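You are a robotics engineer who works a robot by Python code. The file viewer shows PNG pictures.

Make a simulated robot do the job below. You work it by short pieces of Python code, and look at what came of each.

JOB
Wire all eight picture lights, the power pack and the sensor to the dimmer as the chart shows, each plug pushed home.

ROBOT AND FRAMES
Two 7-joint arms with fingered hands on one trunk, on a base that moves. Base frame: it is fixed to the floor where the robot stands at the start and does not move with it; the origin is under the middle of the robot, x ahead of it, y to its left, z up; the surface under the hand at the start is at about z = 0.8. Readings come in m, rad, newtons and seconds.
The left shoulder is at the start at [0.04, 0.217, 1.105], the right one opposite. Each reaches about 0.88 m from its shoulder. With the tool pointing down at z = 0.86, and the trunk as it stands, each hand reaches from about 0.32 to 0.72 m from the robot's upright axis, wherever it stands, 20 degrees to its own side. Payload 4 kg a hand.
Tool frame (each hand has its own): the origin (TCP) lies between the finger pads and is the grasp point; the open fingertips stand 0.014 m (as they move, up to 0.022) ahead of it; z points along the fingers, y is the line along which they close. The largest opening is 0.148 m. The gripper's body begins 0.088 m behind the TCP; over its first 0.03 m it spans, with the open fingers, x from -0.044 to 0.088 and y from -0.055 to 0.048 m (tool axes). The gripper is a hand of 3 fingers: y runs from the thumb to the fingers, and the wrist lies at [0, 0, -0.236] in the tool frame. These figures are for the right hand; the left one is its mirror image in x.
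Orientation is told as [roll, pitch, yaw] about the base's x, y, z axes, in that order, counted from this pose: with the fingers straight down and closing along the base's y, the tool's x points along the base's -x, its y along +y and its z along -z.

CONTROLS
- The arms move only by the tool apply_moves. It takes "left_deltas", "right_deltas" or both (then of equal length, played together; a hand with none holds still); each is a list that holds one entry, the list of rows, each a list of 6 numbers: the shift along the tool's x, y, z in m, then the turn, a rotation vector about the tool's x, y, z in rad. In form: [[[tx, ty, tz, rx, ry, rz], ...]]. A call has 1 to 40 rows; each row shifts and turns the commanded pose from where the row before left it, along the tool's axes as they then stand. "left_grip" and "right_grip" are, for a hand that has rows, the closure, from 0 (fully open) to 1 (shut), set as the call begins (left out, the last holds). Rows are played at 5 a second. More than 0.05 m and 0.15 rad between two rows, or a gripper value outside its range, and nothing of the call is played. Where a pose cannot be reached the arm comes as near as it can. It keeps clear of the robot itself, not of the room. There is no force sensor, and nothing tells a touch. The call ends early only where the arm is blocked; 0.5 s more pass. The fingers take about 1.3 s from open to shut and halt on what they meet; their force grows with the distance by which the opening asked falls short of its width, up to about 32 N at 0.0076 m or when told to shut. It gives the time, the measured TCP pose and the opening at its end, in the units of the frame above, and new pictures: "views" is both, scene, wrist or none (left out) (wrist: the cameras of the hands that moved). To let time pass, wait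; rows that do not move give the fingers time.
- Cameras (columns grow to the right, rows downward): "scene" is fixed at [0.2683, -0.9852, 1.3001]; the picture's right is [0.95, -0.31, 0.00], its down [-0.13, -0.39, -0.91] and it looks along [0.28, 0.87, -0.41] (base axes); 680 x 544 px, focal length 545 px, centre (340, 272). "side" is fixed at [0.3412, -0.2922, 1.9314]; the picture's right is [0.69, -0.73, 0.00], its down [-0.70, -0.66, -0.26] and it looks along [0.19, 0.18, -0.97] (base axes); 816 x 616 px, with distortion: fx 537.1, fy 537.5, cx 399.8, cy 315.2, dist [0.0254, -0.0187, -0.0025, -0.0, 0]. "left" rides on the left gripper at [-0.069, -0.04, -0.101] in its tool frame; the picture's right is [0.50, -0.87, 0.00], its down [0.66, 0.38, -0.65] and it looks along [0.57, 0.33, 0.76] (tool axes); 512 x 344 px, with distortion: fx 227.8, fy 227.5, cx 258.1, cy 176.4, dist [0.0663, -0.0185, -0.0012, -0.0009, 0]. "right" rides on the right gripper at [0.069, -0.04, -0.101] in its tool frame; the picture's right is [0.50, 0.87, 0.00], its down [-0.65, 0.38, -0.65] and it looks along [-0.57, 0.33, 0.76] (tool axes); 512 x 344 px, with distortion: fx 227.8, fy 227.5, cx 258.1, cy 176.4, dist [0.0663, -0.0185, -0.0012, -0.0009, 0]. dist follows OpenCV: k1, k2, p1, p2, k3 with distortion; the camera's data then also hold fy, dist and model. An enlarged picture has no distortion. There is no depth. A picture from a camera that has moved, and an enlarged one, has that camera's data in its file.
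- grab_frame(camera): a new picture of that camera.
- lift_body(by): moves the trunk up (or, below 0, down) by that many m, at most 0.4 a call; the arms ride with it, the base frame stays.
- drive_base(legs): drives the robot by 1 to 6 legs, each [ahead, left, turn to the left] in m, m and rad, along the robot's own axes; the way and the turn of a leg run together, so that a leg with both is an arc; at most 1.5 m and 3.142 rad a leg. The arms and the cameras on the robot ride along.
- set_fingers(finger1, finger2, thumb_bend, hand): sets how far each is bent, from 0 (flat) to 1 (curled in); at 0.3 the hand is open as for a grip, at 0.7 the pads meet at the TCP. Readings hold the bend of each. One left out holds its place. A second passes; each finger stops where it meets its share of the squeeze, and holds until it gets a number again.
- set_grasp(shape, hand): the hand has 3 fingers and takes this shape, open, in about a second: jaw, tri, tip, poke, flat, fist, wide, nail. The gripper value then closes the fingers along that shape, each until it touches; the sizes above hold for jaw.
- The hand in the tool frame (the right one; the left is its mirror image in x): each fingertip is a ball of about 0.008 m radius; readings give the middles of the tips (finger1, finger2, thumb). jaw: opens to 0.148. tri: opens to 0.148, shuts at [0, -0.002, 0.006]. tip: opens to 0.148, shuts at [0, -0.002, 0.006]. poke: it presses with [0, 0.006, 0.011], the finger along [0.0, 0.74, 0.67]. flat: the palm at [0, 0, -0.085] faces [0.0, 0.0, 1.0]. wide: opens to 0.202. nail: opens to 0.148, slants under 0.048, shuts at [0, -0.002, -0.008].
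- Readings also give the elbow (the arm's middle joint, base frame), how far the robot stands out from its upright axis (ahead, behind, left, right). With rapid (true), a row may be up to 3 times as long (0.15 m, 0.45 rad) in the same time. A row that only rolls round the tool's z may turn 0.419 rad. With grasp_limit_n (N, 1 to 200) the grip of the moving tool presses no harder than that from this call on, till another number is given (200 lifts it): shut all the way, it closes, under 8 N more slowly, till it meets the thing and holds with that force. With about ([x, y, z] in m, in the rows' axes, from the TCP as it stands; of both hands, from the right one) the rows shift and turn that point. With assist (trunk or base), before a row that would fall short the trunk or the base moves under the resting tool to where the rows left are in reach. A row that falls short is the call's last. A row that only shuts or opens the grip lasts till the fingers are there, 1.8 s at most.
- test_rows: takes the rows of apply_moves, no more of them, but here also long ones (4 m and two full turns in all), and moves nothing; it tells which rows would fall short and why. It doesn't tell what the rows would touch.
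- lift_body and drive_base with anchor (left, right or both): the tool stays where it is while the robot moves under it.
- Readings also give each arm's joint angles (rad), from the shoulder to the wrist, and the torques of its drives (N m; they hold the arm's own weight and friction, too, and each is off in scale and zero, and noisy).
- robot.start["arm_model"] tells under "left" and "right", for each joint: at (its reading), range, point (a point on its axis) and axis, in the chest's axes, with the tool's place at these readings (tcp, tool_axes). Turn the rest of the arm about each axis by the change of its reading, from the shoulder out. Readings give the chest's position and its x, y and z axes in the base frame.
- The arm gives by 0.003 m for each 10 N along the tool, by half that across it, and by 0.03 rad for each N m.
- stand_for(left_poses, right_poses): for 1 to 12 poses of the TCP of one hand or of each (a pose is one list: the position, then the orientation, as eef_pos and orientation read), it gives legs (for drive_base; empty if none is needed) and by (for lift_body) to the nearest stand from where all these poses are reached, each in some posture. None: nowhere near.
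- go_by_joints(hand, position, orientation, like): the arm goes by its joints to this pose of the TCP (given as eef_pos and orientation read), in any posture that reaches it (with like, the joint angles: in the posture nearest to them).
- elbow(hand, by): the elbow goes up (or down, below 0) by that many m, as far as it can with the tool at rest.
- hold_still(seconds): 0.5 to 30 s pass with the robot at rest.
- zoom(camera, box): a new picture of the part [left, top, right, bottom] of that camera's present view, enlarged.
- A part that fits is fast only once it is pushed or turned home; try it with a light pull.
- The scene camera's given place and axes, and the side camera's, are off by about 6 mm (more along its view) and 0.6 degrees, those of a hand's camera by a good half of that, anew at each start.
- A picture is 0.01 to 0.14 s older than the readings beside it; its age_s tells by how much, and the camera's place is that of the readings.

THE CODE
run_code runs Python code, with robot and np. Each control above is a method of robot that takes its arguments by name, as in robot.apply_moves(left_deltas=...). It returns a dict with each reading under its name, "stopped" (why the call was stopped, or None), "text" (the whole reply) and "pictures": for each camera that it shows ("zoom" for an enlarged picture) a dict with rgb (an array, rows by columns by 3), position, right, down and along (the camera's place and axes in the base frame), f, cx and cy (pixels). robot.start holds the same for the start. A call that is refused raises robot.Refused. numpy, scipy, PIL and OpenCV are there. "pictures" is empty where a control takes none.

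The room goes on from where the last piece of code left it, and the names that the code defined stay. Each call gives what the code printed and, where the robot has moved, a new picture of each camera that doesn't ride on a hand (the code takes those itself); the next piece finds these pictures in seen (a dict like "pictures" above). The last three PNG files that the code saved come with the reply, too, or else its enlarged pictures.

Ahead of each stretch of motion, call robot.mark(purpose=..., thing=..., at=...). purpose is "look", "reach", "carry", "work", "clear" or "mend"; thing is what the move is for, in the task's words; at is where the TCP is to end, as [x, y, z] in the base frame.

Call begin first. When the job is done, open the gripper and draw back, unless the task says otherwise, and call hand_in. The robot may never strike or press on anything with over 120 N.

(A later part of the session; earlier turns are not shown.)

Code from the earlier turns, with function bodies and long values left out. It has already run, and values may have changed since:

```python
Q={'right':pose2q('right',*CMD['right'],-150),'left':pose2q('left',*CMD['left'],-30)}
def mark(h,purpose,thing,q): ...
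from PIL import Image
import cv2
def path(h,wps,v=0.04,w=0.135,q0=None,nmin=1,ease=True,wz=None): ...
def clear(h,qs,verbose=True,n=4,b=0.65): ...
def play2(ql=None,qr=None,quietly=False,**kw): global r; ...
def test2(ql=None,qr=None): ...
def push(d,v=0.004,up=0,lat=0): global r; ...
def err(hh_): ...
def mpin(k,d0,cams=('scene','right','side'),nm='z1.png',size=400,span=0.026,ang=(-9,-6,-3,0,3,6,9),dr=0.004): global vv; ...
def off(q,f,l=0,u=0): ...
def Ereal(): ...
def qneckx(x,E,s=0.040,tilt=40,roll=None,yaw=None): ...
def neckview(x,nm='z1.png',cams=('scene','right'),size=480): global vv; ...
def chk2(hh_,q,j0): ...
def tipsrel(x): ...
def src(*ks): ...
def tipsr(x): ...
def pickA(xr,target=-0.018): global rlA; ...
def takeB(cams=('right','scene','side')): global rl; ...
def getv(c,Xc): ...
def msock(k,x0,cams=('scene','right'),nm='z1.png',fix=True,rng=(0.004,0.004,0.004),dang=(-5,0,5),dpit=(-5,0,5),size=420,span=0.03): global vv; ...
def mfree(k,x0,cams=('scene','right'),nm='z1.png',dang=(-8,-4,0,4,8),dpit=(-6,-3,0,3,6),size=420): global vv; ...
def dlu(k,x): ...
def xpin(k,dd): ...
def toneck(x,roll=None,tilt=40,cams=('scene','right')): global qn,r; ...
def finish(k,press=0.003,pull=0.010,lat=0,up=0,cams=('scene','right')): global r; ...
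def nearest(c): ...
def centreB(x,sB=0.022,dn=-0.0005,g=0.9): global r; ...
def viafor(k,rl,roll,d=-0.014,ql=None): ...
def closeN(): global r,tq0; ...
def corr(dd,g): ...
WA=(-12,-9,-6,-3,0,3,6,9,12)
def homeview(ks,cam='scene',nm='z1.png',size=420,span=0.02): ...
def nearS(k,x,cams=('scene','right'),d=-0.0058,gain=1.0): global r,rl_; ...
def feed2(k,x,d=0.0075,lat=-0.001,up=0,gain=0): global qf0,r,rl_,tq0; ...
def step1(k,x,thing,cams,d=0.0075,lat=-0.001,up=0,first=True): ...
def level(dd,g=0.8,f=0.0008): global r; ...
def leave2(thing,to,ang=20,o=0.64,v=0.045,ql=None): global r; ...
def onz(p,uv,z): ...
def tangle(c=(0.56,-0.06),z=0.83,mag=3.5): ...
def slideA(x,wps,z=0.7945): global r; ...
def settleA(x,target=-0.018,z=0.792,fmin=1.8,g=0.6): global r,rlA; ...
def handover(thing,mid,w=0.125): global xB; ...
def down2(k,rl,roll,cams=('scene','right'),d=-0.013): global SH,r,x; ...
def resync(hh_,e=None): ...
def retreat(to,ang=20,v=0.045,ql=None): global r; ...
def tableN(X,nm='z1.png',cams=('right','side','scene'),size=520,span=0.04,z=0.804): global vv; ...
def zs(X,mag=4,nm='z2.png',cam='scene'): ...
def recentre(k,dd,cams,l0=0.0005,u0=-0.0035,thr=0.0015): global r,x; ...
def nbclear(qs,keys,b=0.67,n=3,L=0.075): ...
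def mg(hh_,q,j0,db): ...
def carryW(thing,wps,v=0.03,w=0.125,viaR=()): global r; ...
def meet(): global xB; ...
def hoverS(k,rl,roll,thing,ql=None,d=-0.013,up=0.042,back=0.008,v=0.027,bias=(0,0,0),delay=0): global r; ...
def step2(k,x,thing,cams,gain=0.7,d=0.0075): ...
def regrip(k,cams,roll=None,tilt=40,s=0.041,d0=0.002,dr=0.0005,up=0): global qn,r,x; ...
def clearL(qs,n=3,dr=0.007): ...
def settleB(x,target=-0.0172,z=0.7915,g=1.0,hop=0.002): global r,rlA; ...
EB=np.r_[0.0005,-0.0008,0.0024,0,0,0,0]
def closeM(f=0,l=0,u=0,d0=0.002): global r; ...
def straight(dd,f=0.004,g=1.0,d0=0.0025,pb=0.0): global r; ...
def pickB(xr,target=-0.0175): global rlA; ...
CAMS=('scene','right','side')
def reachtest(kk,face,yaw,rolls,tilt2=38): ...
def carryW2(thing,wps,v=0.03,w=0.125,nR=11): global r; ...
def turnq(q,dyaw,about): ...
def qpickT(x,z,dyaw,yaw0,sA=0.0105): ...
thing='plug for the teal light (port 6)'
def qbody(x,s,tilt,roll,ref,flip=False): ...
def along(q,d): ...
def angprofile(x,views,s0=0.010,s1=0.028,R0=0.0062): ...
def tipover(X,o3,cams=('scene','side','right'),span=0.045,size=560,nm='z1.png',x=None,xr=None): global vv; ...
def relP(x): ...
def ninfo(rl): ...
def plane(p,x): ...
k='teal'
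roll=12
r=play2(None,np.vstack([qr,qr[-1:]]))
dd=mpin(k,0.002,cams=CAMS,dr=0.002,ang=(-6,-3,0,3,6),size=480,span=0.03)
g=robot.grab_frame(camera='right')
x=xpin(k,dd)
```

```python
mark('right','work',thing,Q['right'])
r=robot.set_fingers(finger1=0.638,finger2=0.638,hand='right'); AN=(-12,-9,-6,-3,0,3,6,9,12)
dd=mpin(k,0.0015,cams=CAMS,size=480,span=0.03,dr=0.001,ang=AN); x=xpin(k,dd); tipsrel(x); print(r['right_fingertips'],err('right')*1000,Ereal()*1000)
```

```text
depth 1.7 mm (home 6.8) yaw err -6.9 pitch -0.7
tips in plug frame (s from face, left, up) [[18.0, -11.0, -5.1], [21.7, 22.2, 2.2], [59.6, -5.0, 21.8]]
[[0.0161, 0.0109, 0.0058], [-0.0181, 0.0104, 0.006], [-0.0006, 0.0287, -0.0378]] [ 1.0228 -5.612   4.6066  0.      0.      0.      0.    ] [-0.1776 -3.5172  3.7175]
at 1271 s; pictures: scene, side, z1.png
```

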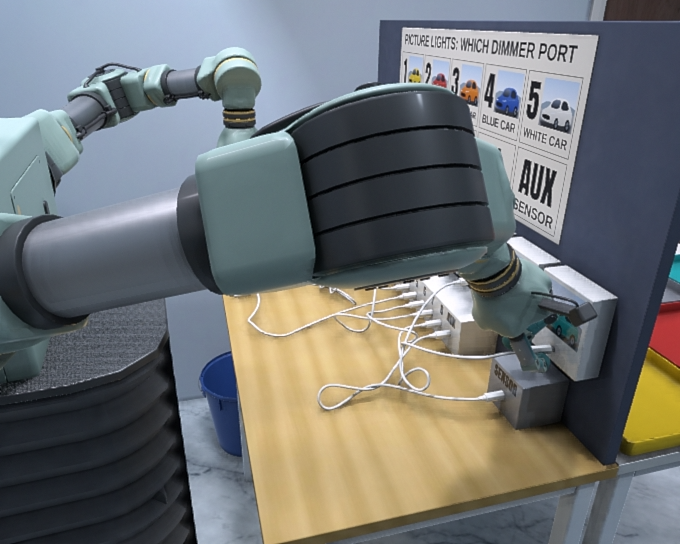

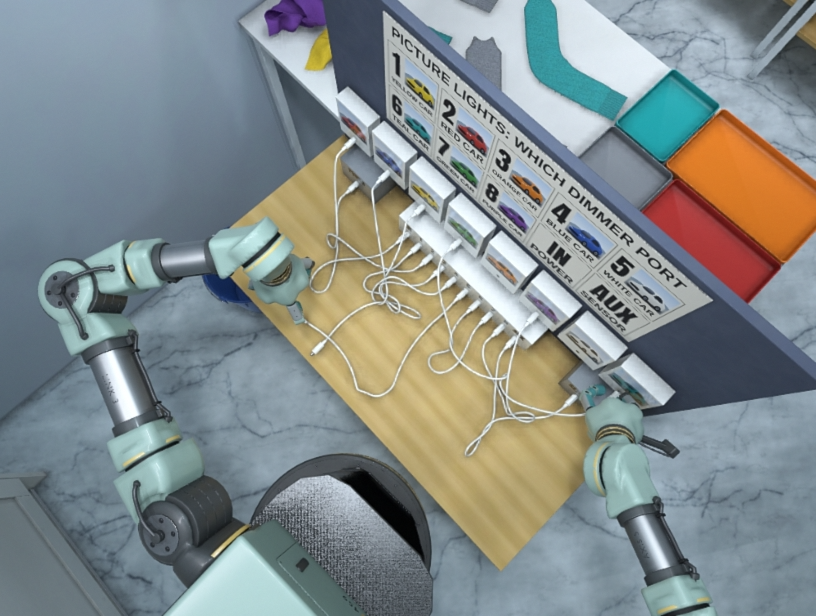

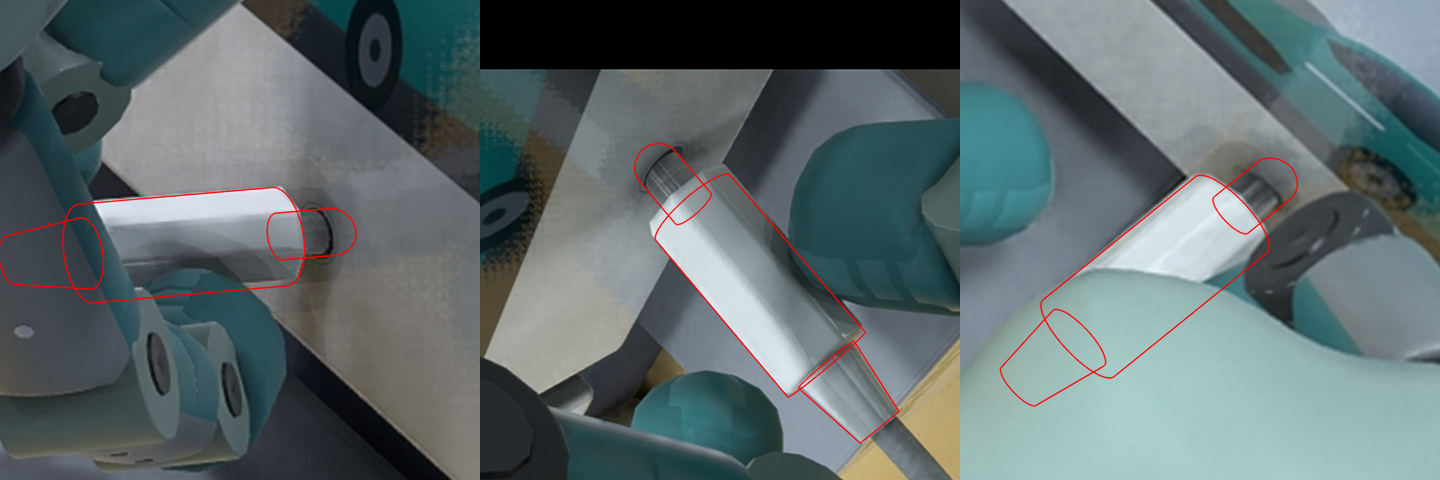

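```python
qn=qneckx(x,Ereal(),s=0.040,tilt=38,roll=roll); qn[2]+=0.0011; q=Q['right'].copy(); print(np.round((qn-q)[:3]*1000,1),np.round(qn,3))
m=off(q,-0.001,-0.003,0.0)
qs=path('right',[m,qn],v=0.010,w=0.09); clear('right',[qn+EB,off(qn+EB,0.017)],n=2); t=test2(None,np.vstack([qs,[off(qn,0.017)]])); print(len(qs),t[:200])
if 'every row' in t:
    r=play2(None,np.vstack([qs,qs[-1:]]),quietly=True,grasp_limit_n=200)
    dd=mpin(k,0.002,cams=CAMS,size=400,span=0.03,dr=0.0005,ang=AN,nm='z2.png'); x=xpin(k,dd); tipsrel(x); neckview(x,cams=CAMS); print('err',(err('right')[:3]*1000).round(1))
```

```text
[-19.7  -1.1  -1.6] [  0.667  -0.499   0.917 357.004  38.     12.    180.   ]
clear [('thumbk', 'lights', 13), ('f10', 'lights', 23)]
3 every row is in reach
depth 1.5 mm (home 6.8) yaw err -7.1 pitch -1.1
tips in plug frame (s from face, left, up) [[36.9, -17.3, -5.9], [41.0, 18.5, 1.3], [79.1, -8.4, 21.1]]
err [ 0.6 -4.1  5.2]
at 1272 s; pictures: scene, side, z2.png, z1.png
```

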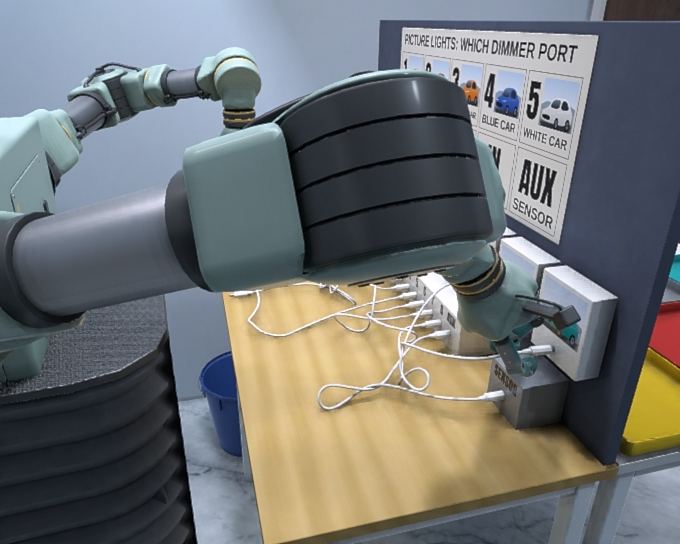

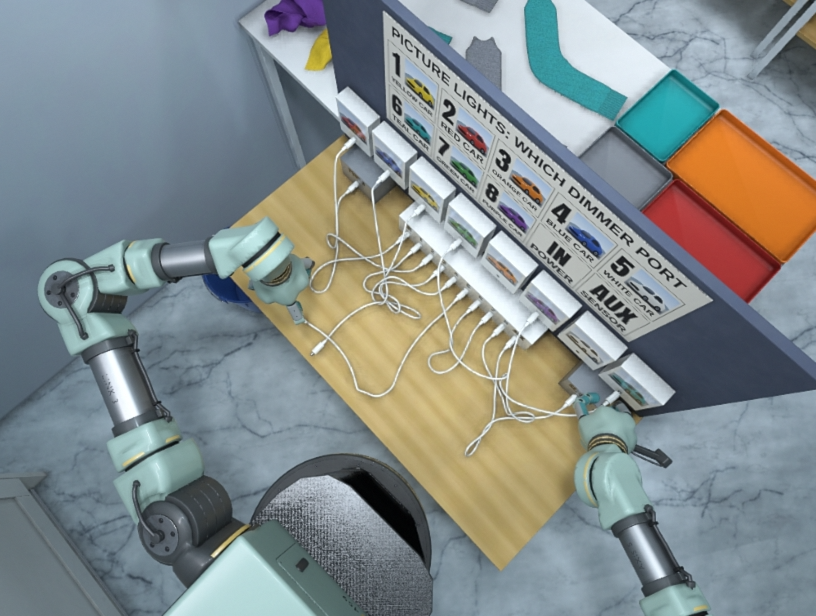

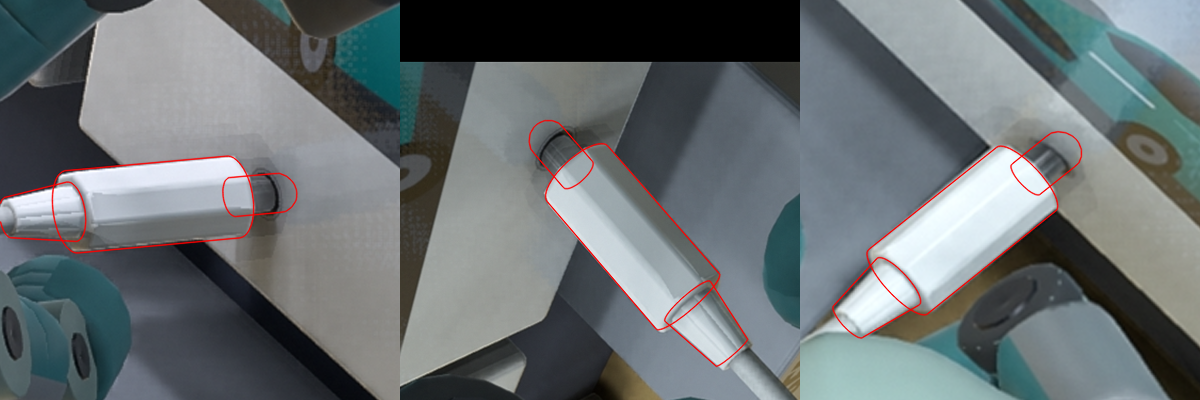

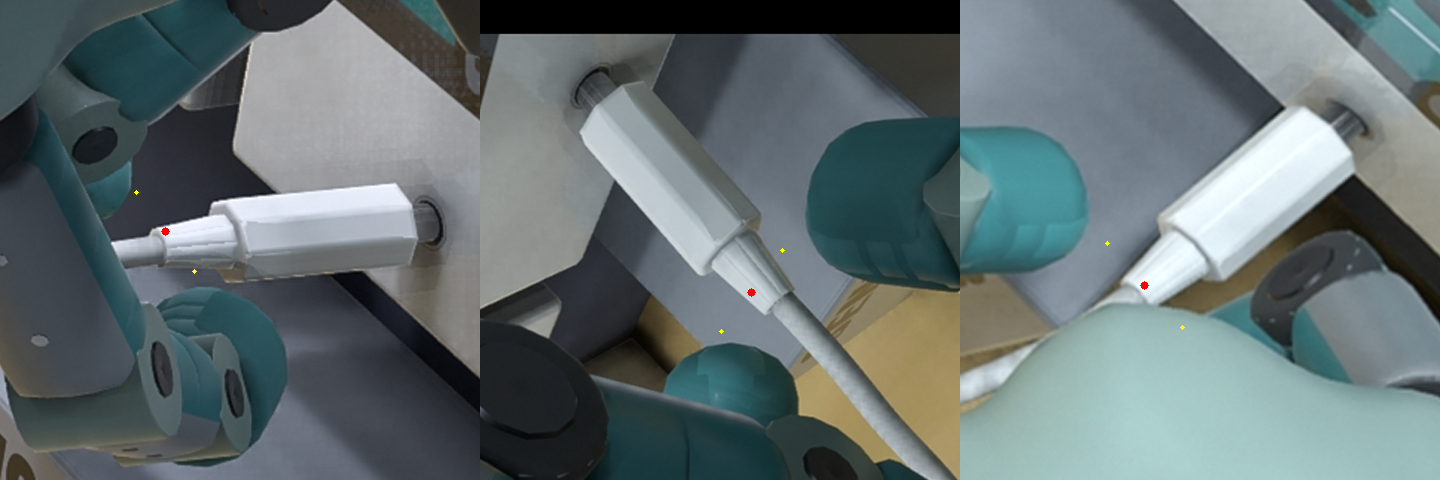

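```python
dd=closeM(0.0005,-0.0007,-0.001); print(r['right_bend'])
```

```text
[[0.0092, 0.0028, 0.0059], [-0.0086, 0.0033, 0.0056]] [4.3 0.2 0.7]
sep 0.0178
depth 1.5 mm (home 6.8) yaw err -6.1 pitch 1.4
[0.69, 0.69, 1.0]
at 1274 s; pictures: scene, side, z1.png
```

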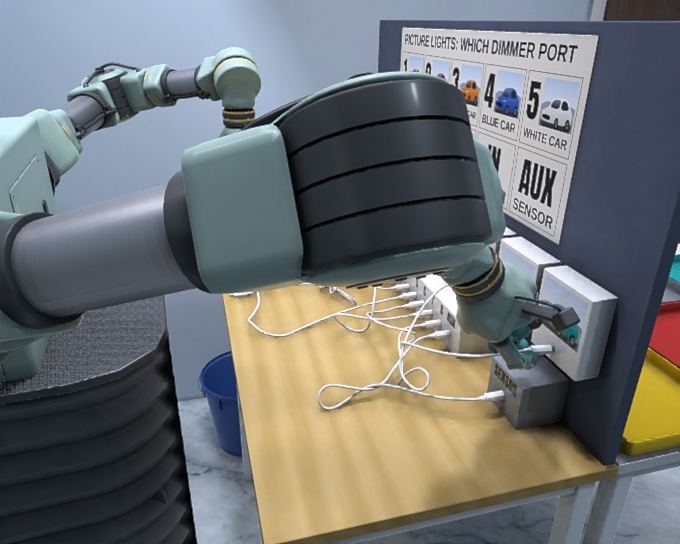

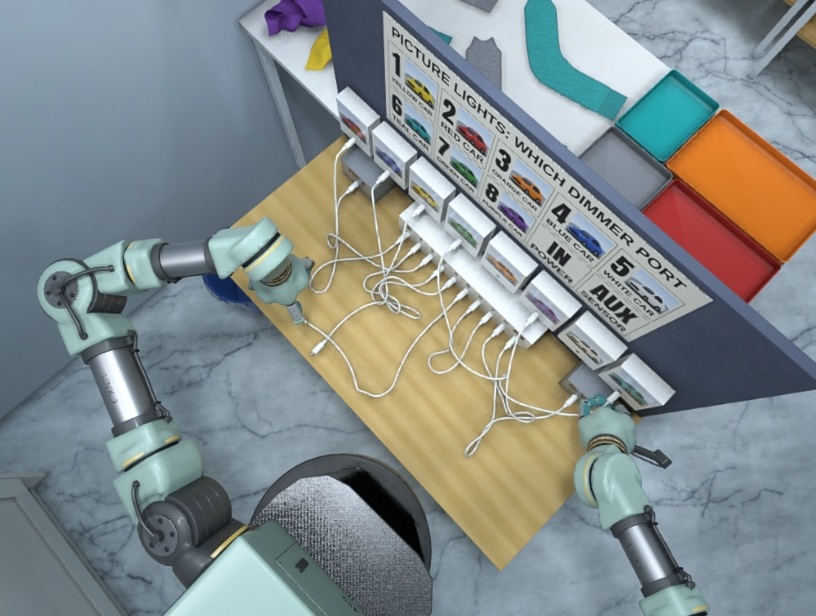

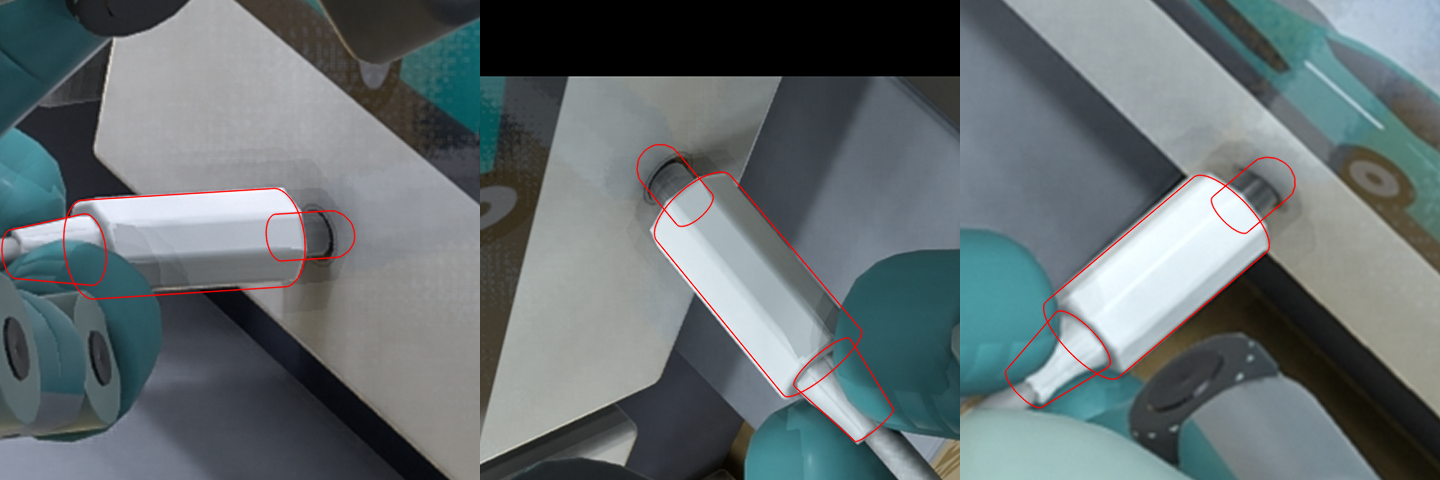

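```python
dd=straight(dd,f=0.005,g=0.9,pb=1)
```

```text
[[0.0077, 0.0018, 0.0048], [-0.0089, 0.0018, 0.0054]] F [ 8.  -1.9  1.4]
depth 2.3 mm (home 6.8) yaw err 2.0 pitch 7.6
at 1276 s; pictures: scene, side, z1.png
```

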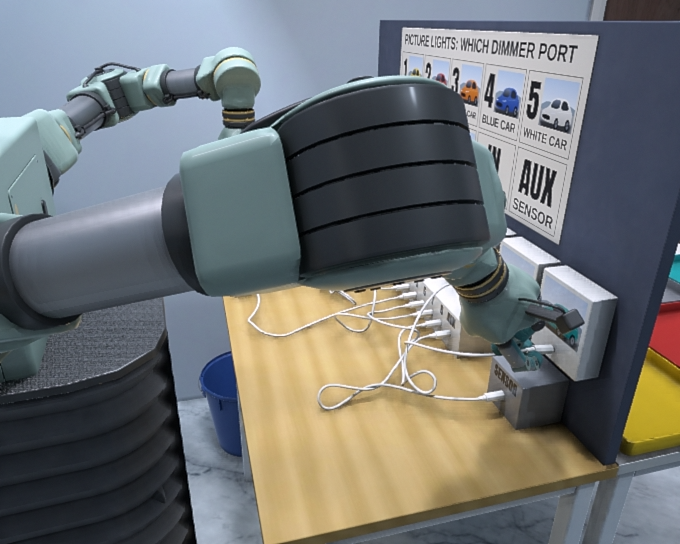

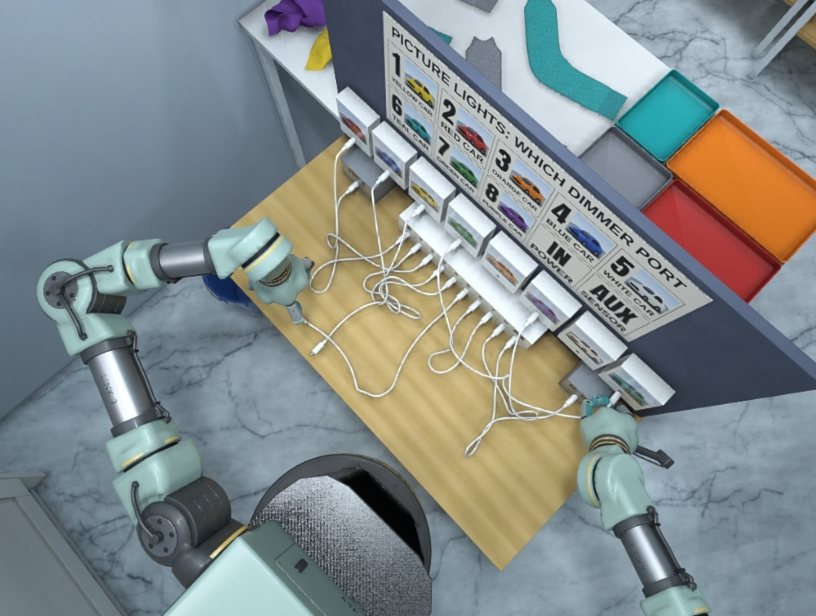

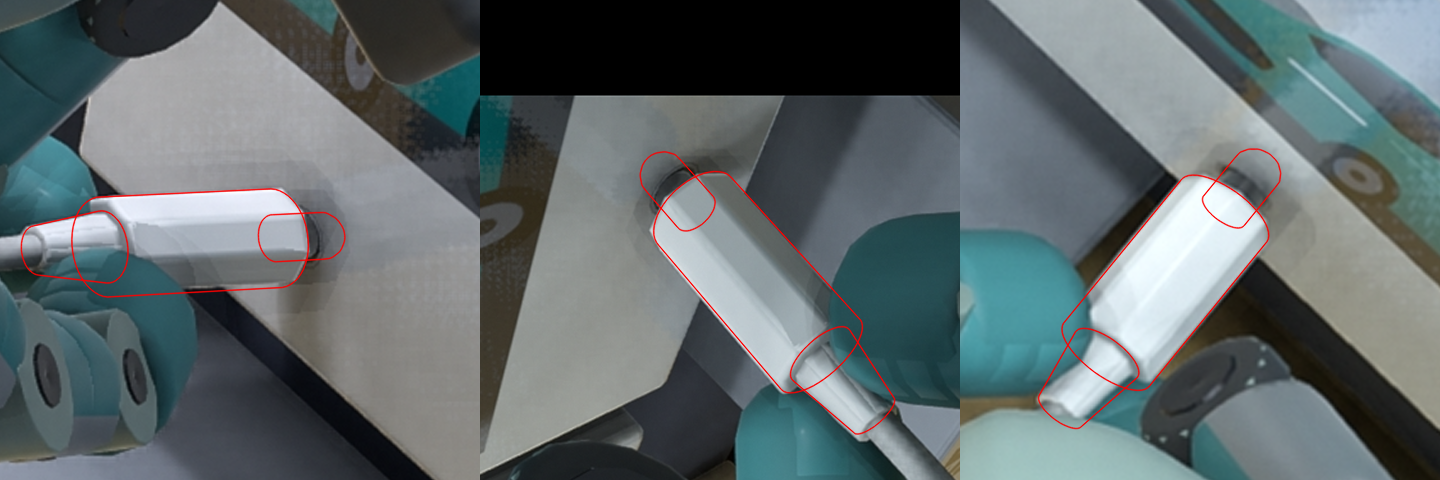

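```python
x=xpin(k,dd); tipsrel(x); x0=xpin(k,(dd[0],0,0)); tipsrel(x0); print(err('right')*1000); neckview(x,cams=CAMS); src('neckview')
```

```text
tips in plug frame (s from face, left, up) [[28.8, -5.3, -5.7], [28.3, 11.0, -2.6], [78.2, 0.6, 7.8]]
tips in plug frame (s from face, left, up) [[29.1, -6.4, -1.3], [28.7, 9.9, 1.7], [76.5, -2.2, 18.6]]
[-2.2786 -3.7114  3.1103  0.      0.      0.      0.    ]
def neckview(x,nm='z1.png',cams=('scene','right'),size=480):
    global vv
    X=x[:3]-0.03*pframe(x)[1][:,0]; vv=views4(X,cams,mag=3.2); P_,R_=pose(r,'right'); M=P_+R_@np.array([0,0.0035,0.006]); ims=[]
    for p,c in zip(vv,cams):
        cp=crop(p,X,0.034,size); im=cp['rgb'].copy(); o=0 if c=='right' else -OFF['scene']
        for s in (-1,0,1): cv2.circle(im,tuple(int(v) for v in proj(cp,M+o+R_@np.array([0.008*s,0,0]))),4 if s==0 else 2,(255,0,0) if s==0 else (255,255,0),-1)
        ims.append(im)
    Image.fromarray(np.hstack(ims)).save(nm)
at 1276 s; pictures: z1.png
```

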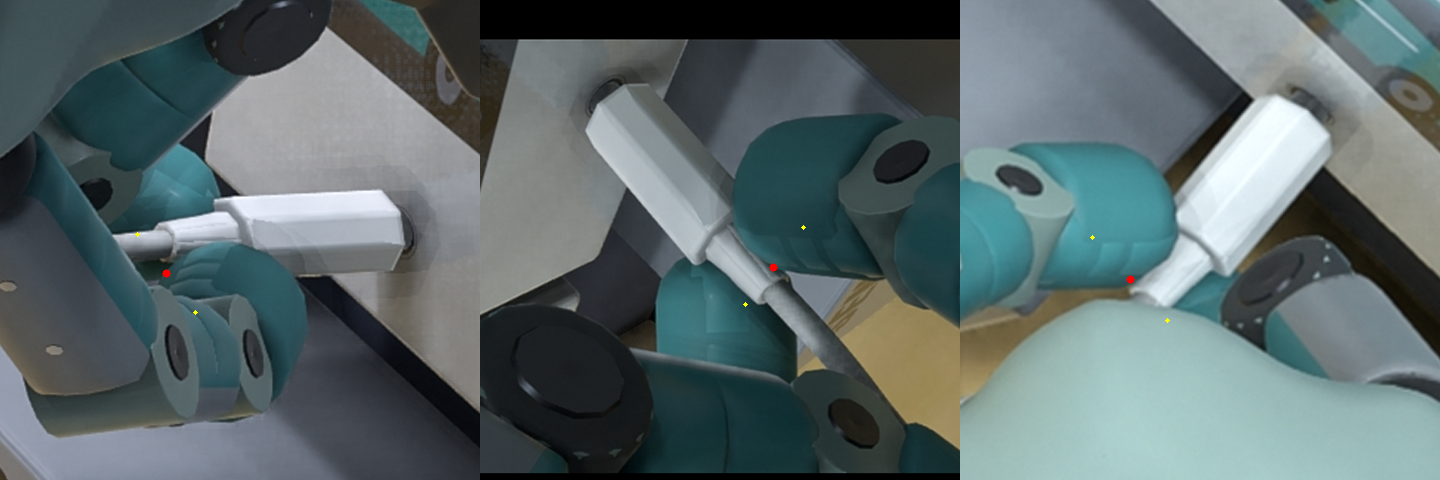

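```python
mark('right','mend',thing,off(Q['right'],-0.0057,0.0015,0.001))
q=Q['right'].copy(); r=play2(None,[off(q,-0.003)],quietly=True)
r=robot.set_fingers(finger1=0.655,finger2=0.655,hand='right')
r=play2(None,[off(q,-0.0057,0.0015,0.001)]*2,quietly=True)
dd=mpin(k,0.002,cams=CAMS,size=400,span=0.03,dr=0.001,ang=AN,nm='z2.png'); x=xpin(k,dd); tipsrel(x); neckview(x,cams=CAMS); print('err',(err('right')[:3]*1000).round(1))
```

```text
depth 1.5 mm (home 6.8) yaw err -2.8 pitch 0.2
tips in plug frame (s from face, left, up) [[36.2, -11.9, -6.5], [37.0, 16.2, 0.3], [79.3, -5.6, 19.1]]
err [ 1.5 -4.   4.2]
at 1278 s; pictures: scene, side, z2.png, z1.png
```

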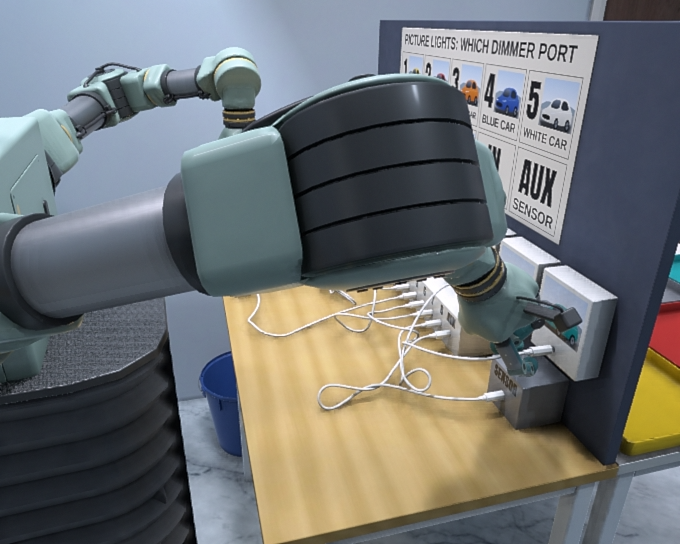

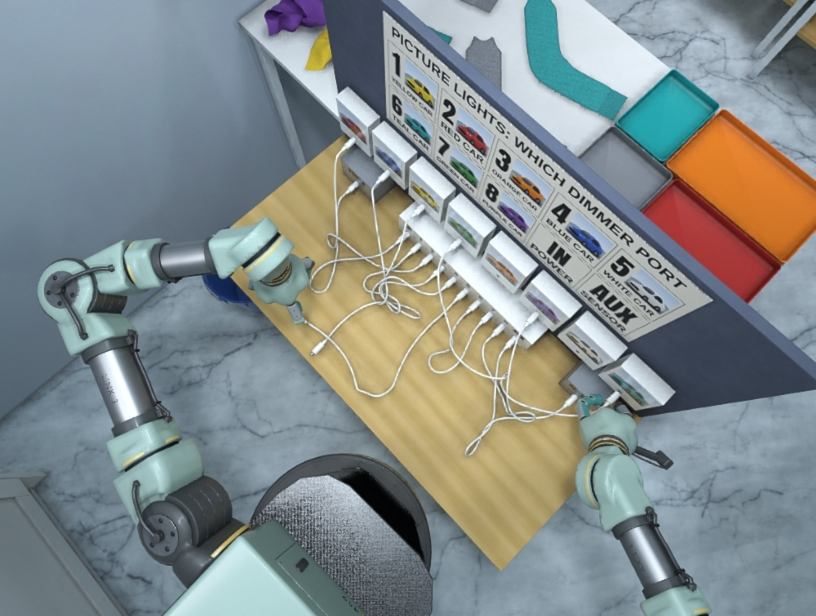

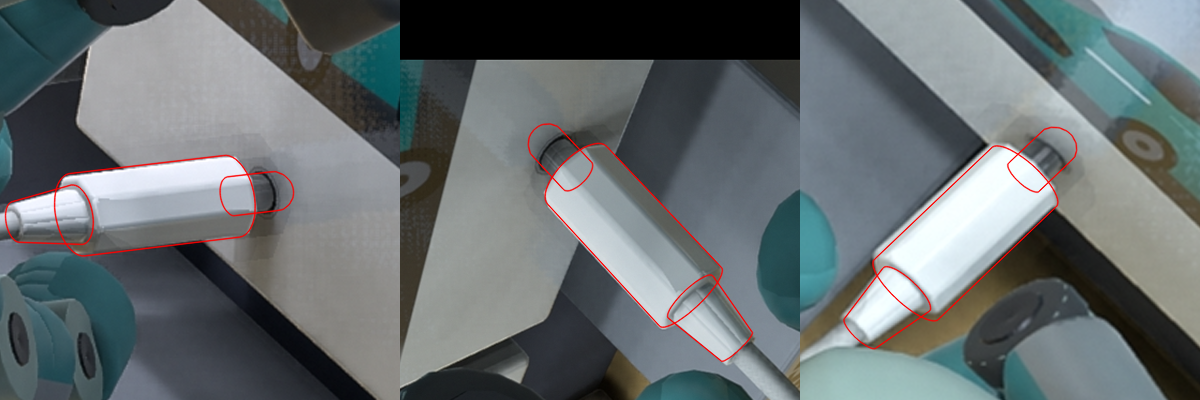

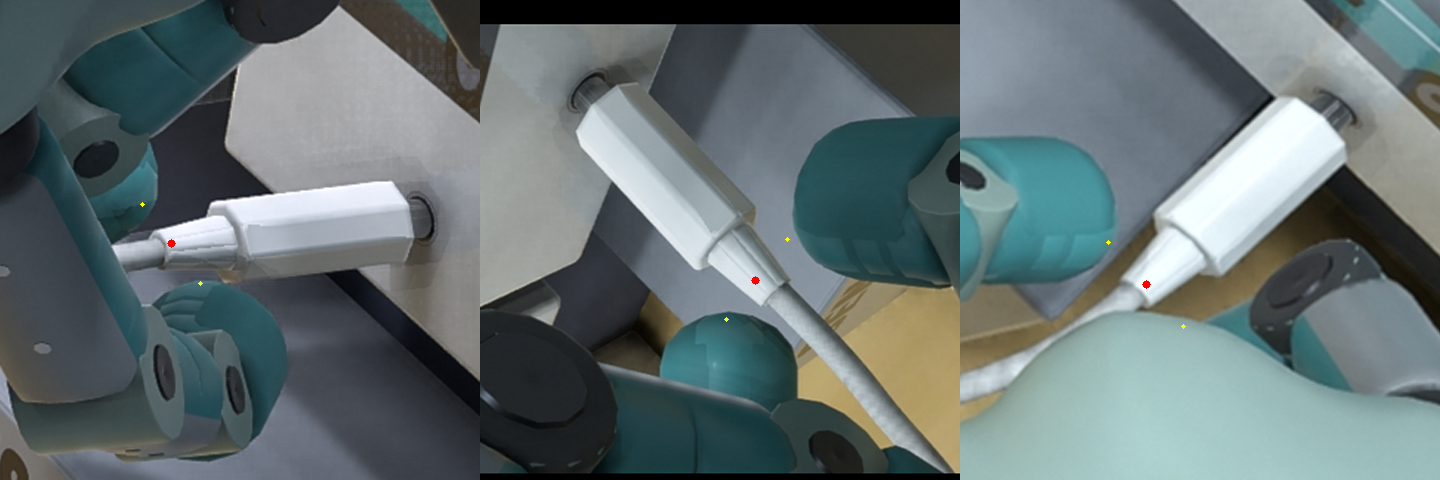

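```python
mark('right','work',thing,off(Q['right'],0.012))
dd=closeM(-0.0005,-0.0005,0.0013); x=xpin(k,dd); tipsrel(x); Image.open('z1.png').copy().save('z2.png'); neckview(x,cams=CAMS); print('err',(err('right')[:3]*1000).round(1))
```

```text
[[0.0079, 0.003, 0.0063], [-0.0083, 0.0024, 0.0062]] [ 3.6  0.6 -0.8]
sep 0.0162
depth 2.1 mm (home 6.8) yaw err -4.0 pitch 1.0
tips in plug frame (s from face, left, up) [[33.6, -7.5, -1.2], [34.4, 8.3, 2.6], [83.0, -7.9, 19.9]]
err [-0.1 -3.1  4. ]
at 1280 s; pictures: scene, side, z2.png, z1.png
```

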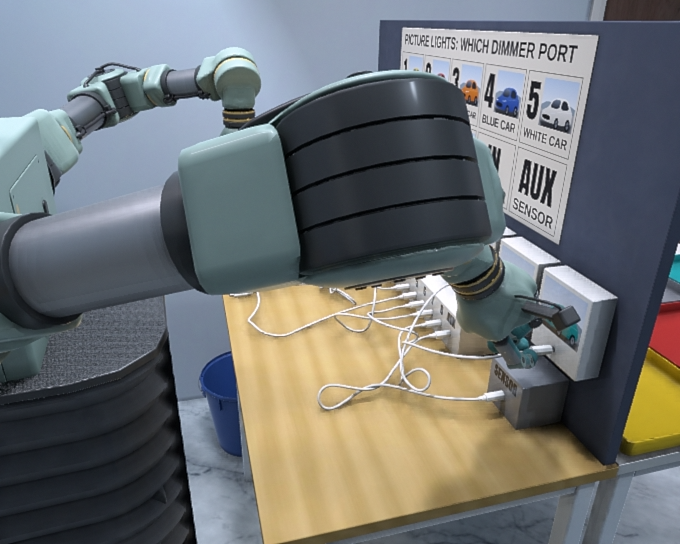

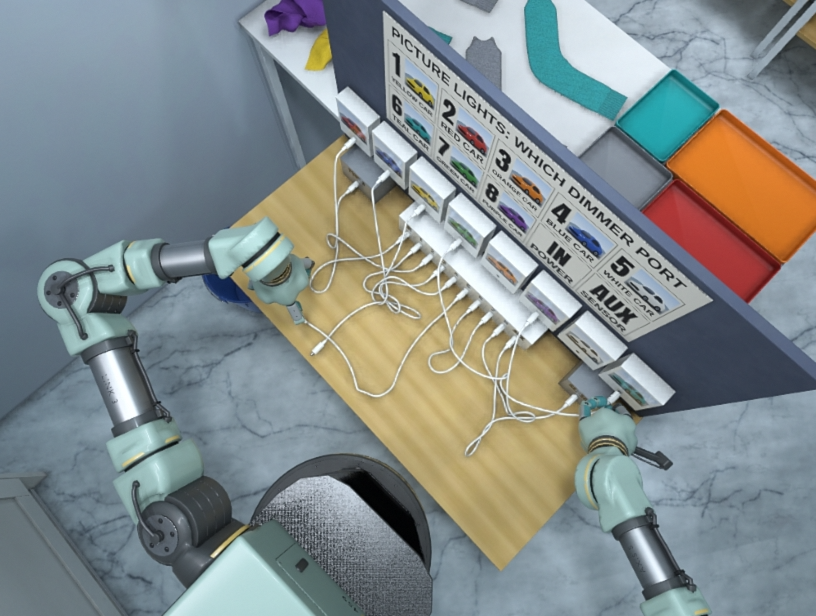

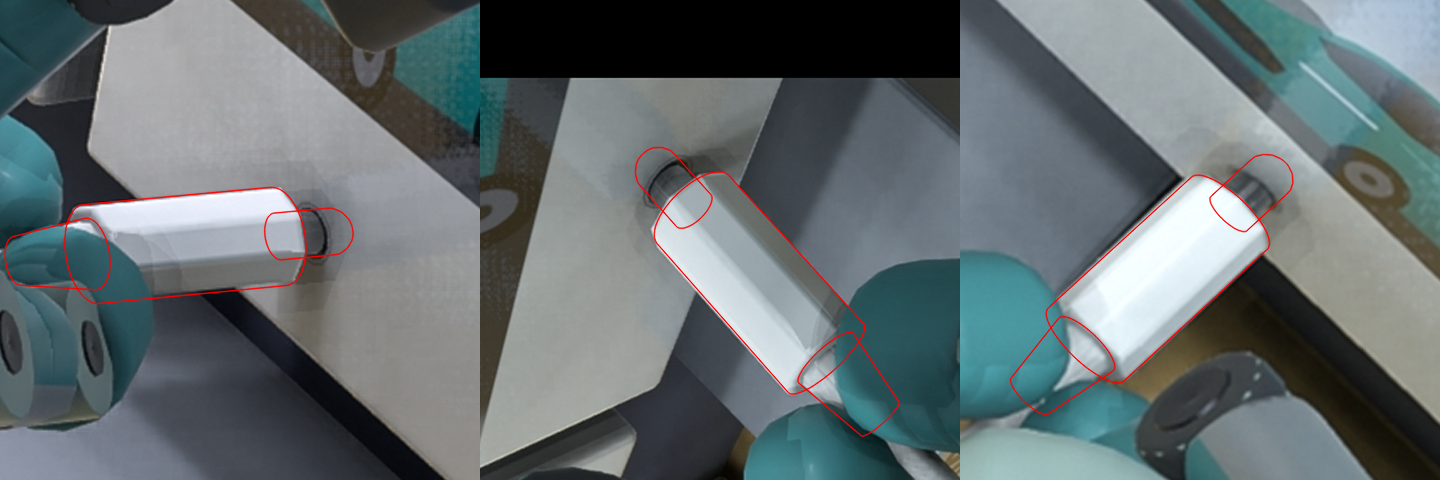

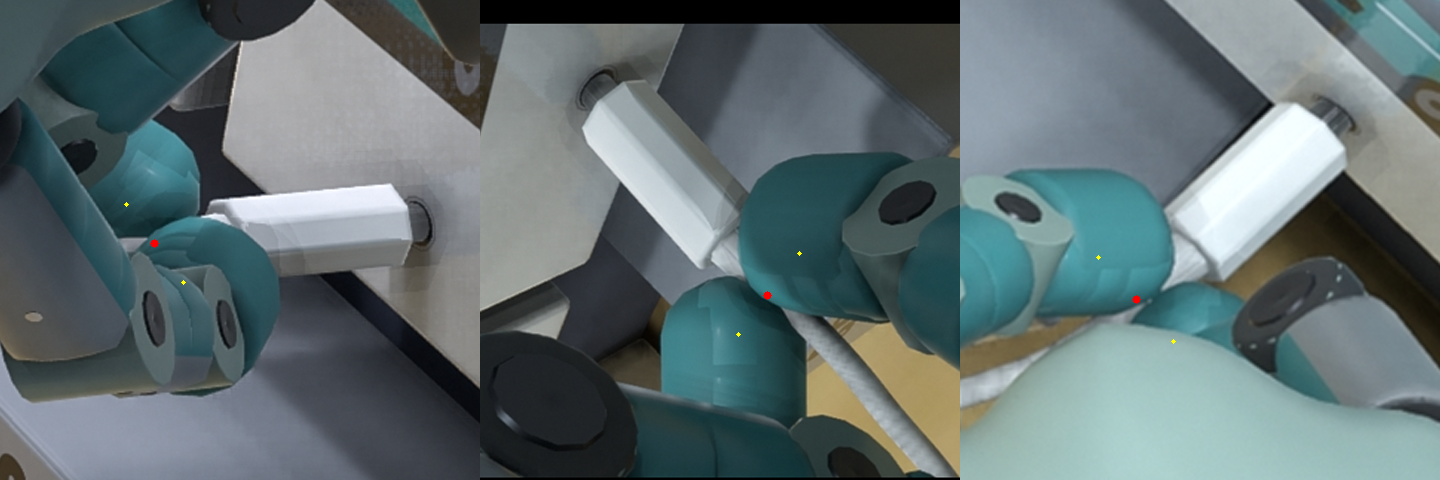

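```python
push(0.005,v=0.003,up=0.0,lat=-0.002); dd=mpin(k,0.003,cams=CAMS,dr=0.0015,ang=WA,size=480,span=0.03); tipsrel(xpin(k,dd))
```

```text
right t 1281.3 rows 3 err [-1.  -4.7  3.8] [-4. 10.  1.] q [ 2.    0.59 -2.2   1.78 -2.23  0.9   1.34] [0.7, 0.7, 1.0]
[[0.007, 0.0039, 0.007], [-0.0072, 0.0038, 0.0061]] F [ 7.1  0.6 -2.3]
depth 2.4 mm (home 6.8) yaw err -2.2 pitch -5.9
tips in plug frame (s from face, left, up) [[29.7, -8.1, 2.2], [30.3, 5.6, 6.0], [75.3, -7.6, 29.1]]
at 1281 s; pictures: scene, side, z1.png
```

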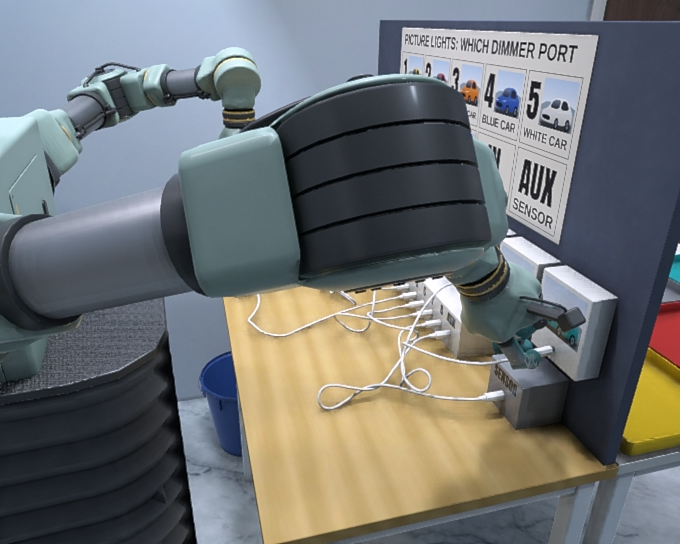

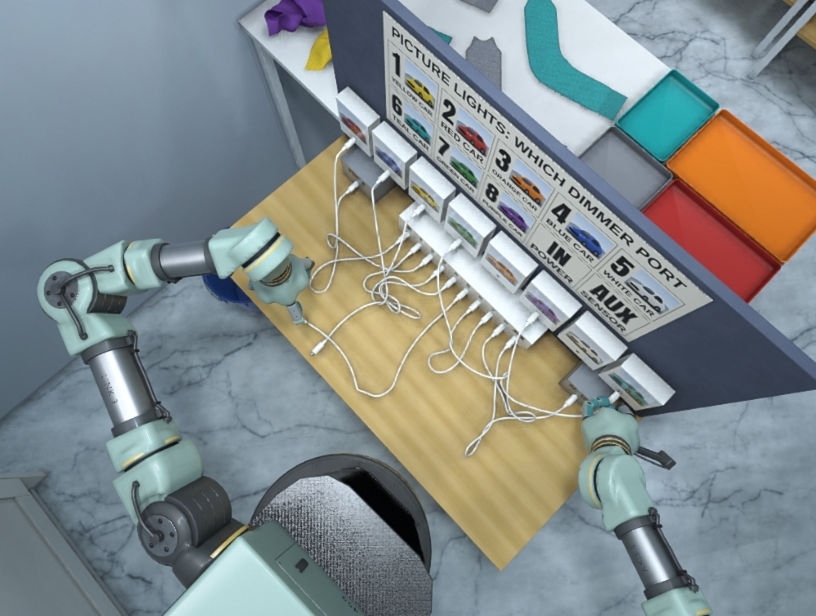

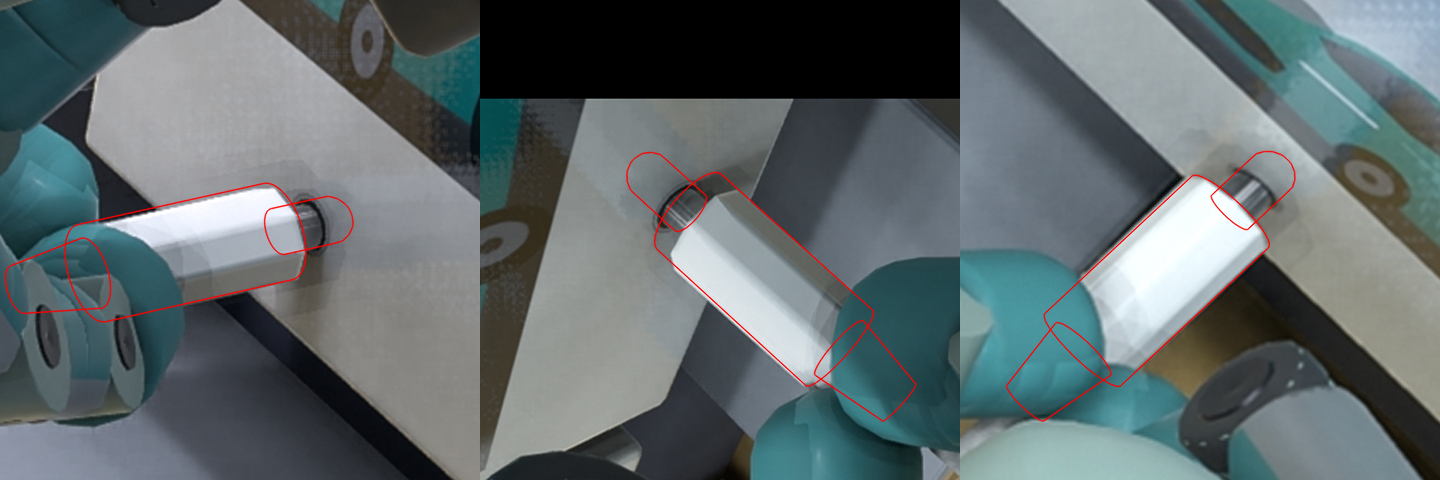

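```python
q=Q['right'].copy(); mark('right','mend',thing,off(q,-0.0045,0.001,-0.001))
r=robot.set_fingers(finger1=0.655,finger2=0.655,hand='right')
r=play2(None,[off(q,-0.0045,0.001,-0.0010)]*2,quietly=True)
dd=mpin(k,0.002,cams=CAMS,size=400,span=0.03,dr=0.001,ang=AN,nm='z2.png'); x=xpin(k,dd); tipsrel(x); neckview(x,cams=CAMS); print('err',(err('right')[:3]*1000).round(1))
```

```text
depth 2.4 mm (home 6.8) yaw err -2.6 pitch -5.6
tips in plug frame (s from face, left, up) [[38.3, -14.5, -2.3], [37.6, 14.9, 4.4], [78.7, -5.8, 26.7]]
err [ 1.2 -3.5  4. ]
at 1283 s; pictures: scene, side, z2.png, z1.png
```

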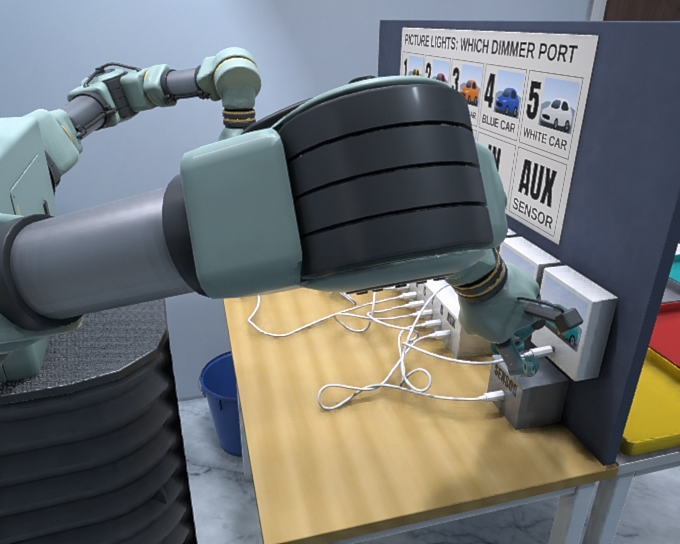

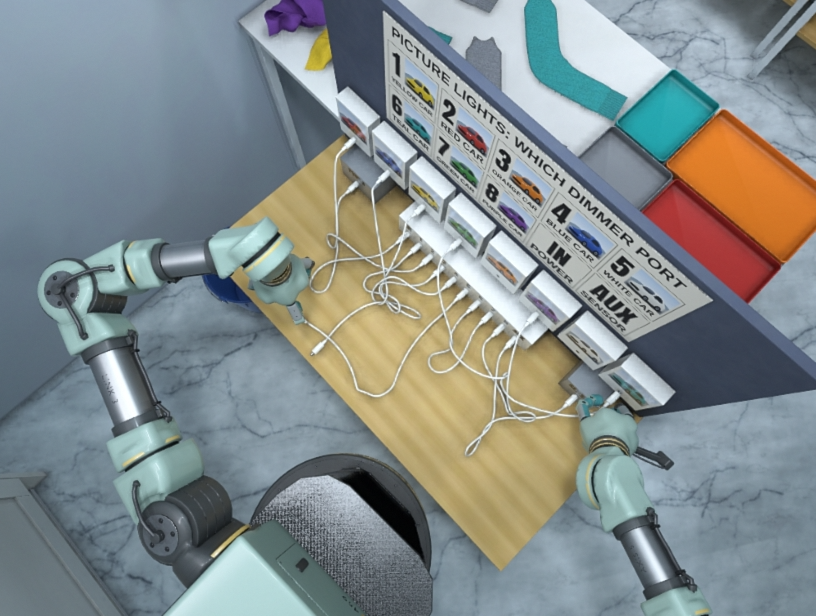

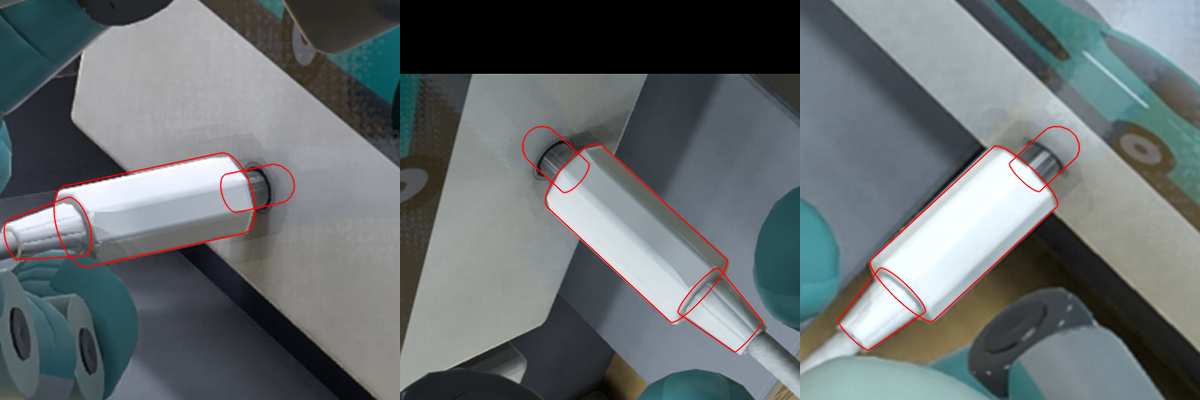

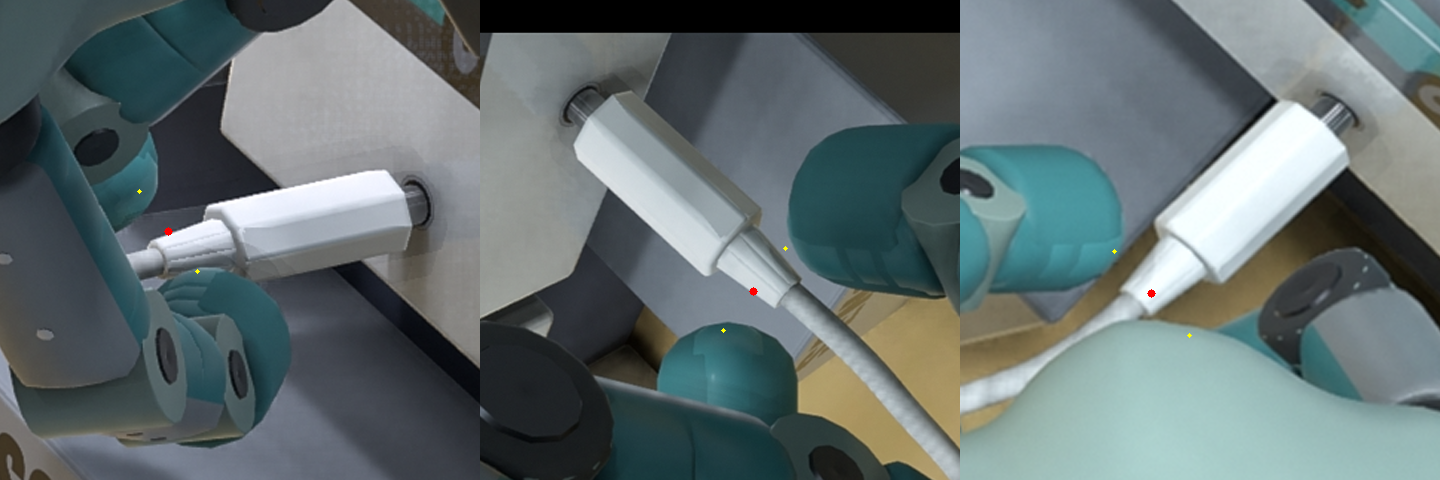

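```python
mark('right','work',thing,off(Q['right'],0.012))
dd=closeM(0,0,-0.0029,d0=0.0024); x=xpin(k,dd); tipsrel(x); Image.open('z1.png').copy().save('z2.png'); neckview(x,cams=CAMS); print('err',(err('right')[:3]*1000).round(1))
```

```text
[[0.0087, 0.0034, 0.0061], [-0.0084, 0.0029, 0.006]] [ 2.6 -1.   1.4]
sep 0.0171
depth 2.4 mm (home 6.8) yaw err -1.4 pitch -2.4
tips in plug frame (s from face, left, up) [[34.8, -8.0, -3.1], [34.7, 8.6, 0.8], [81.6, -5.0, 19.8]]
err [-1.1 -3.8  3.6]
at 1285 s; pictures: scene, side, z2.png, z1.png
```

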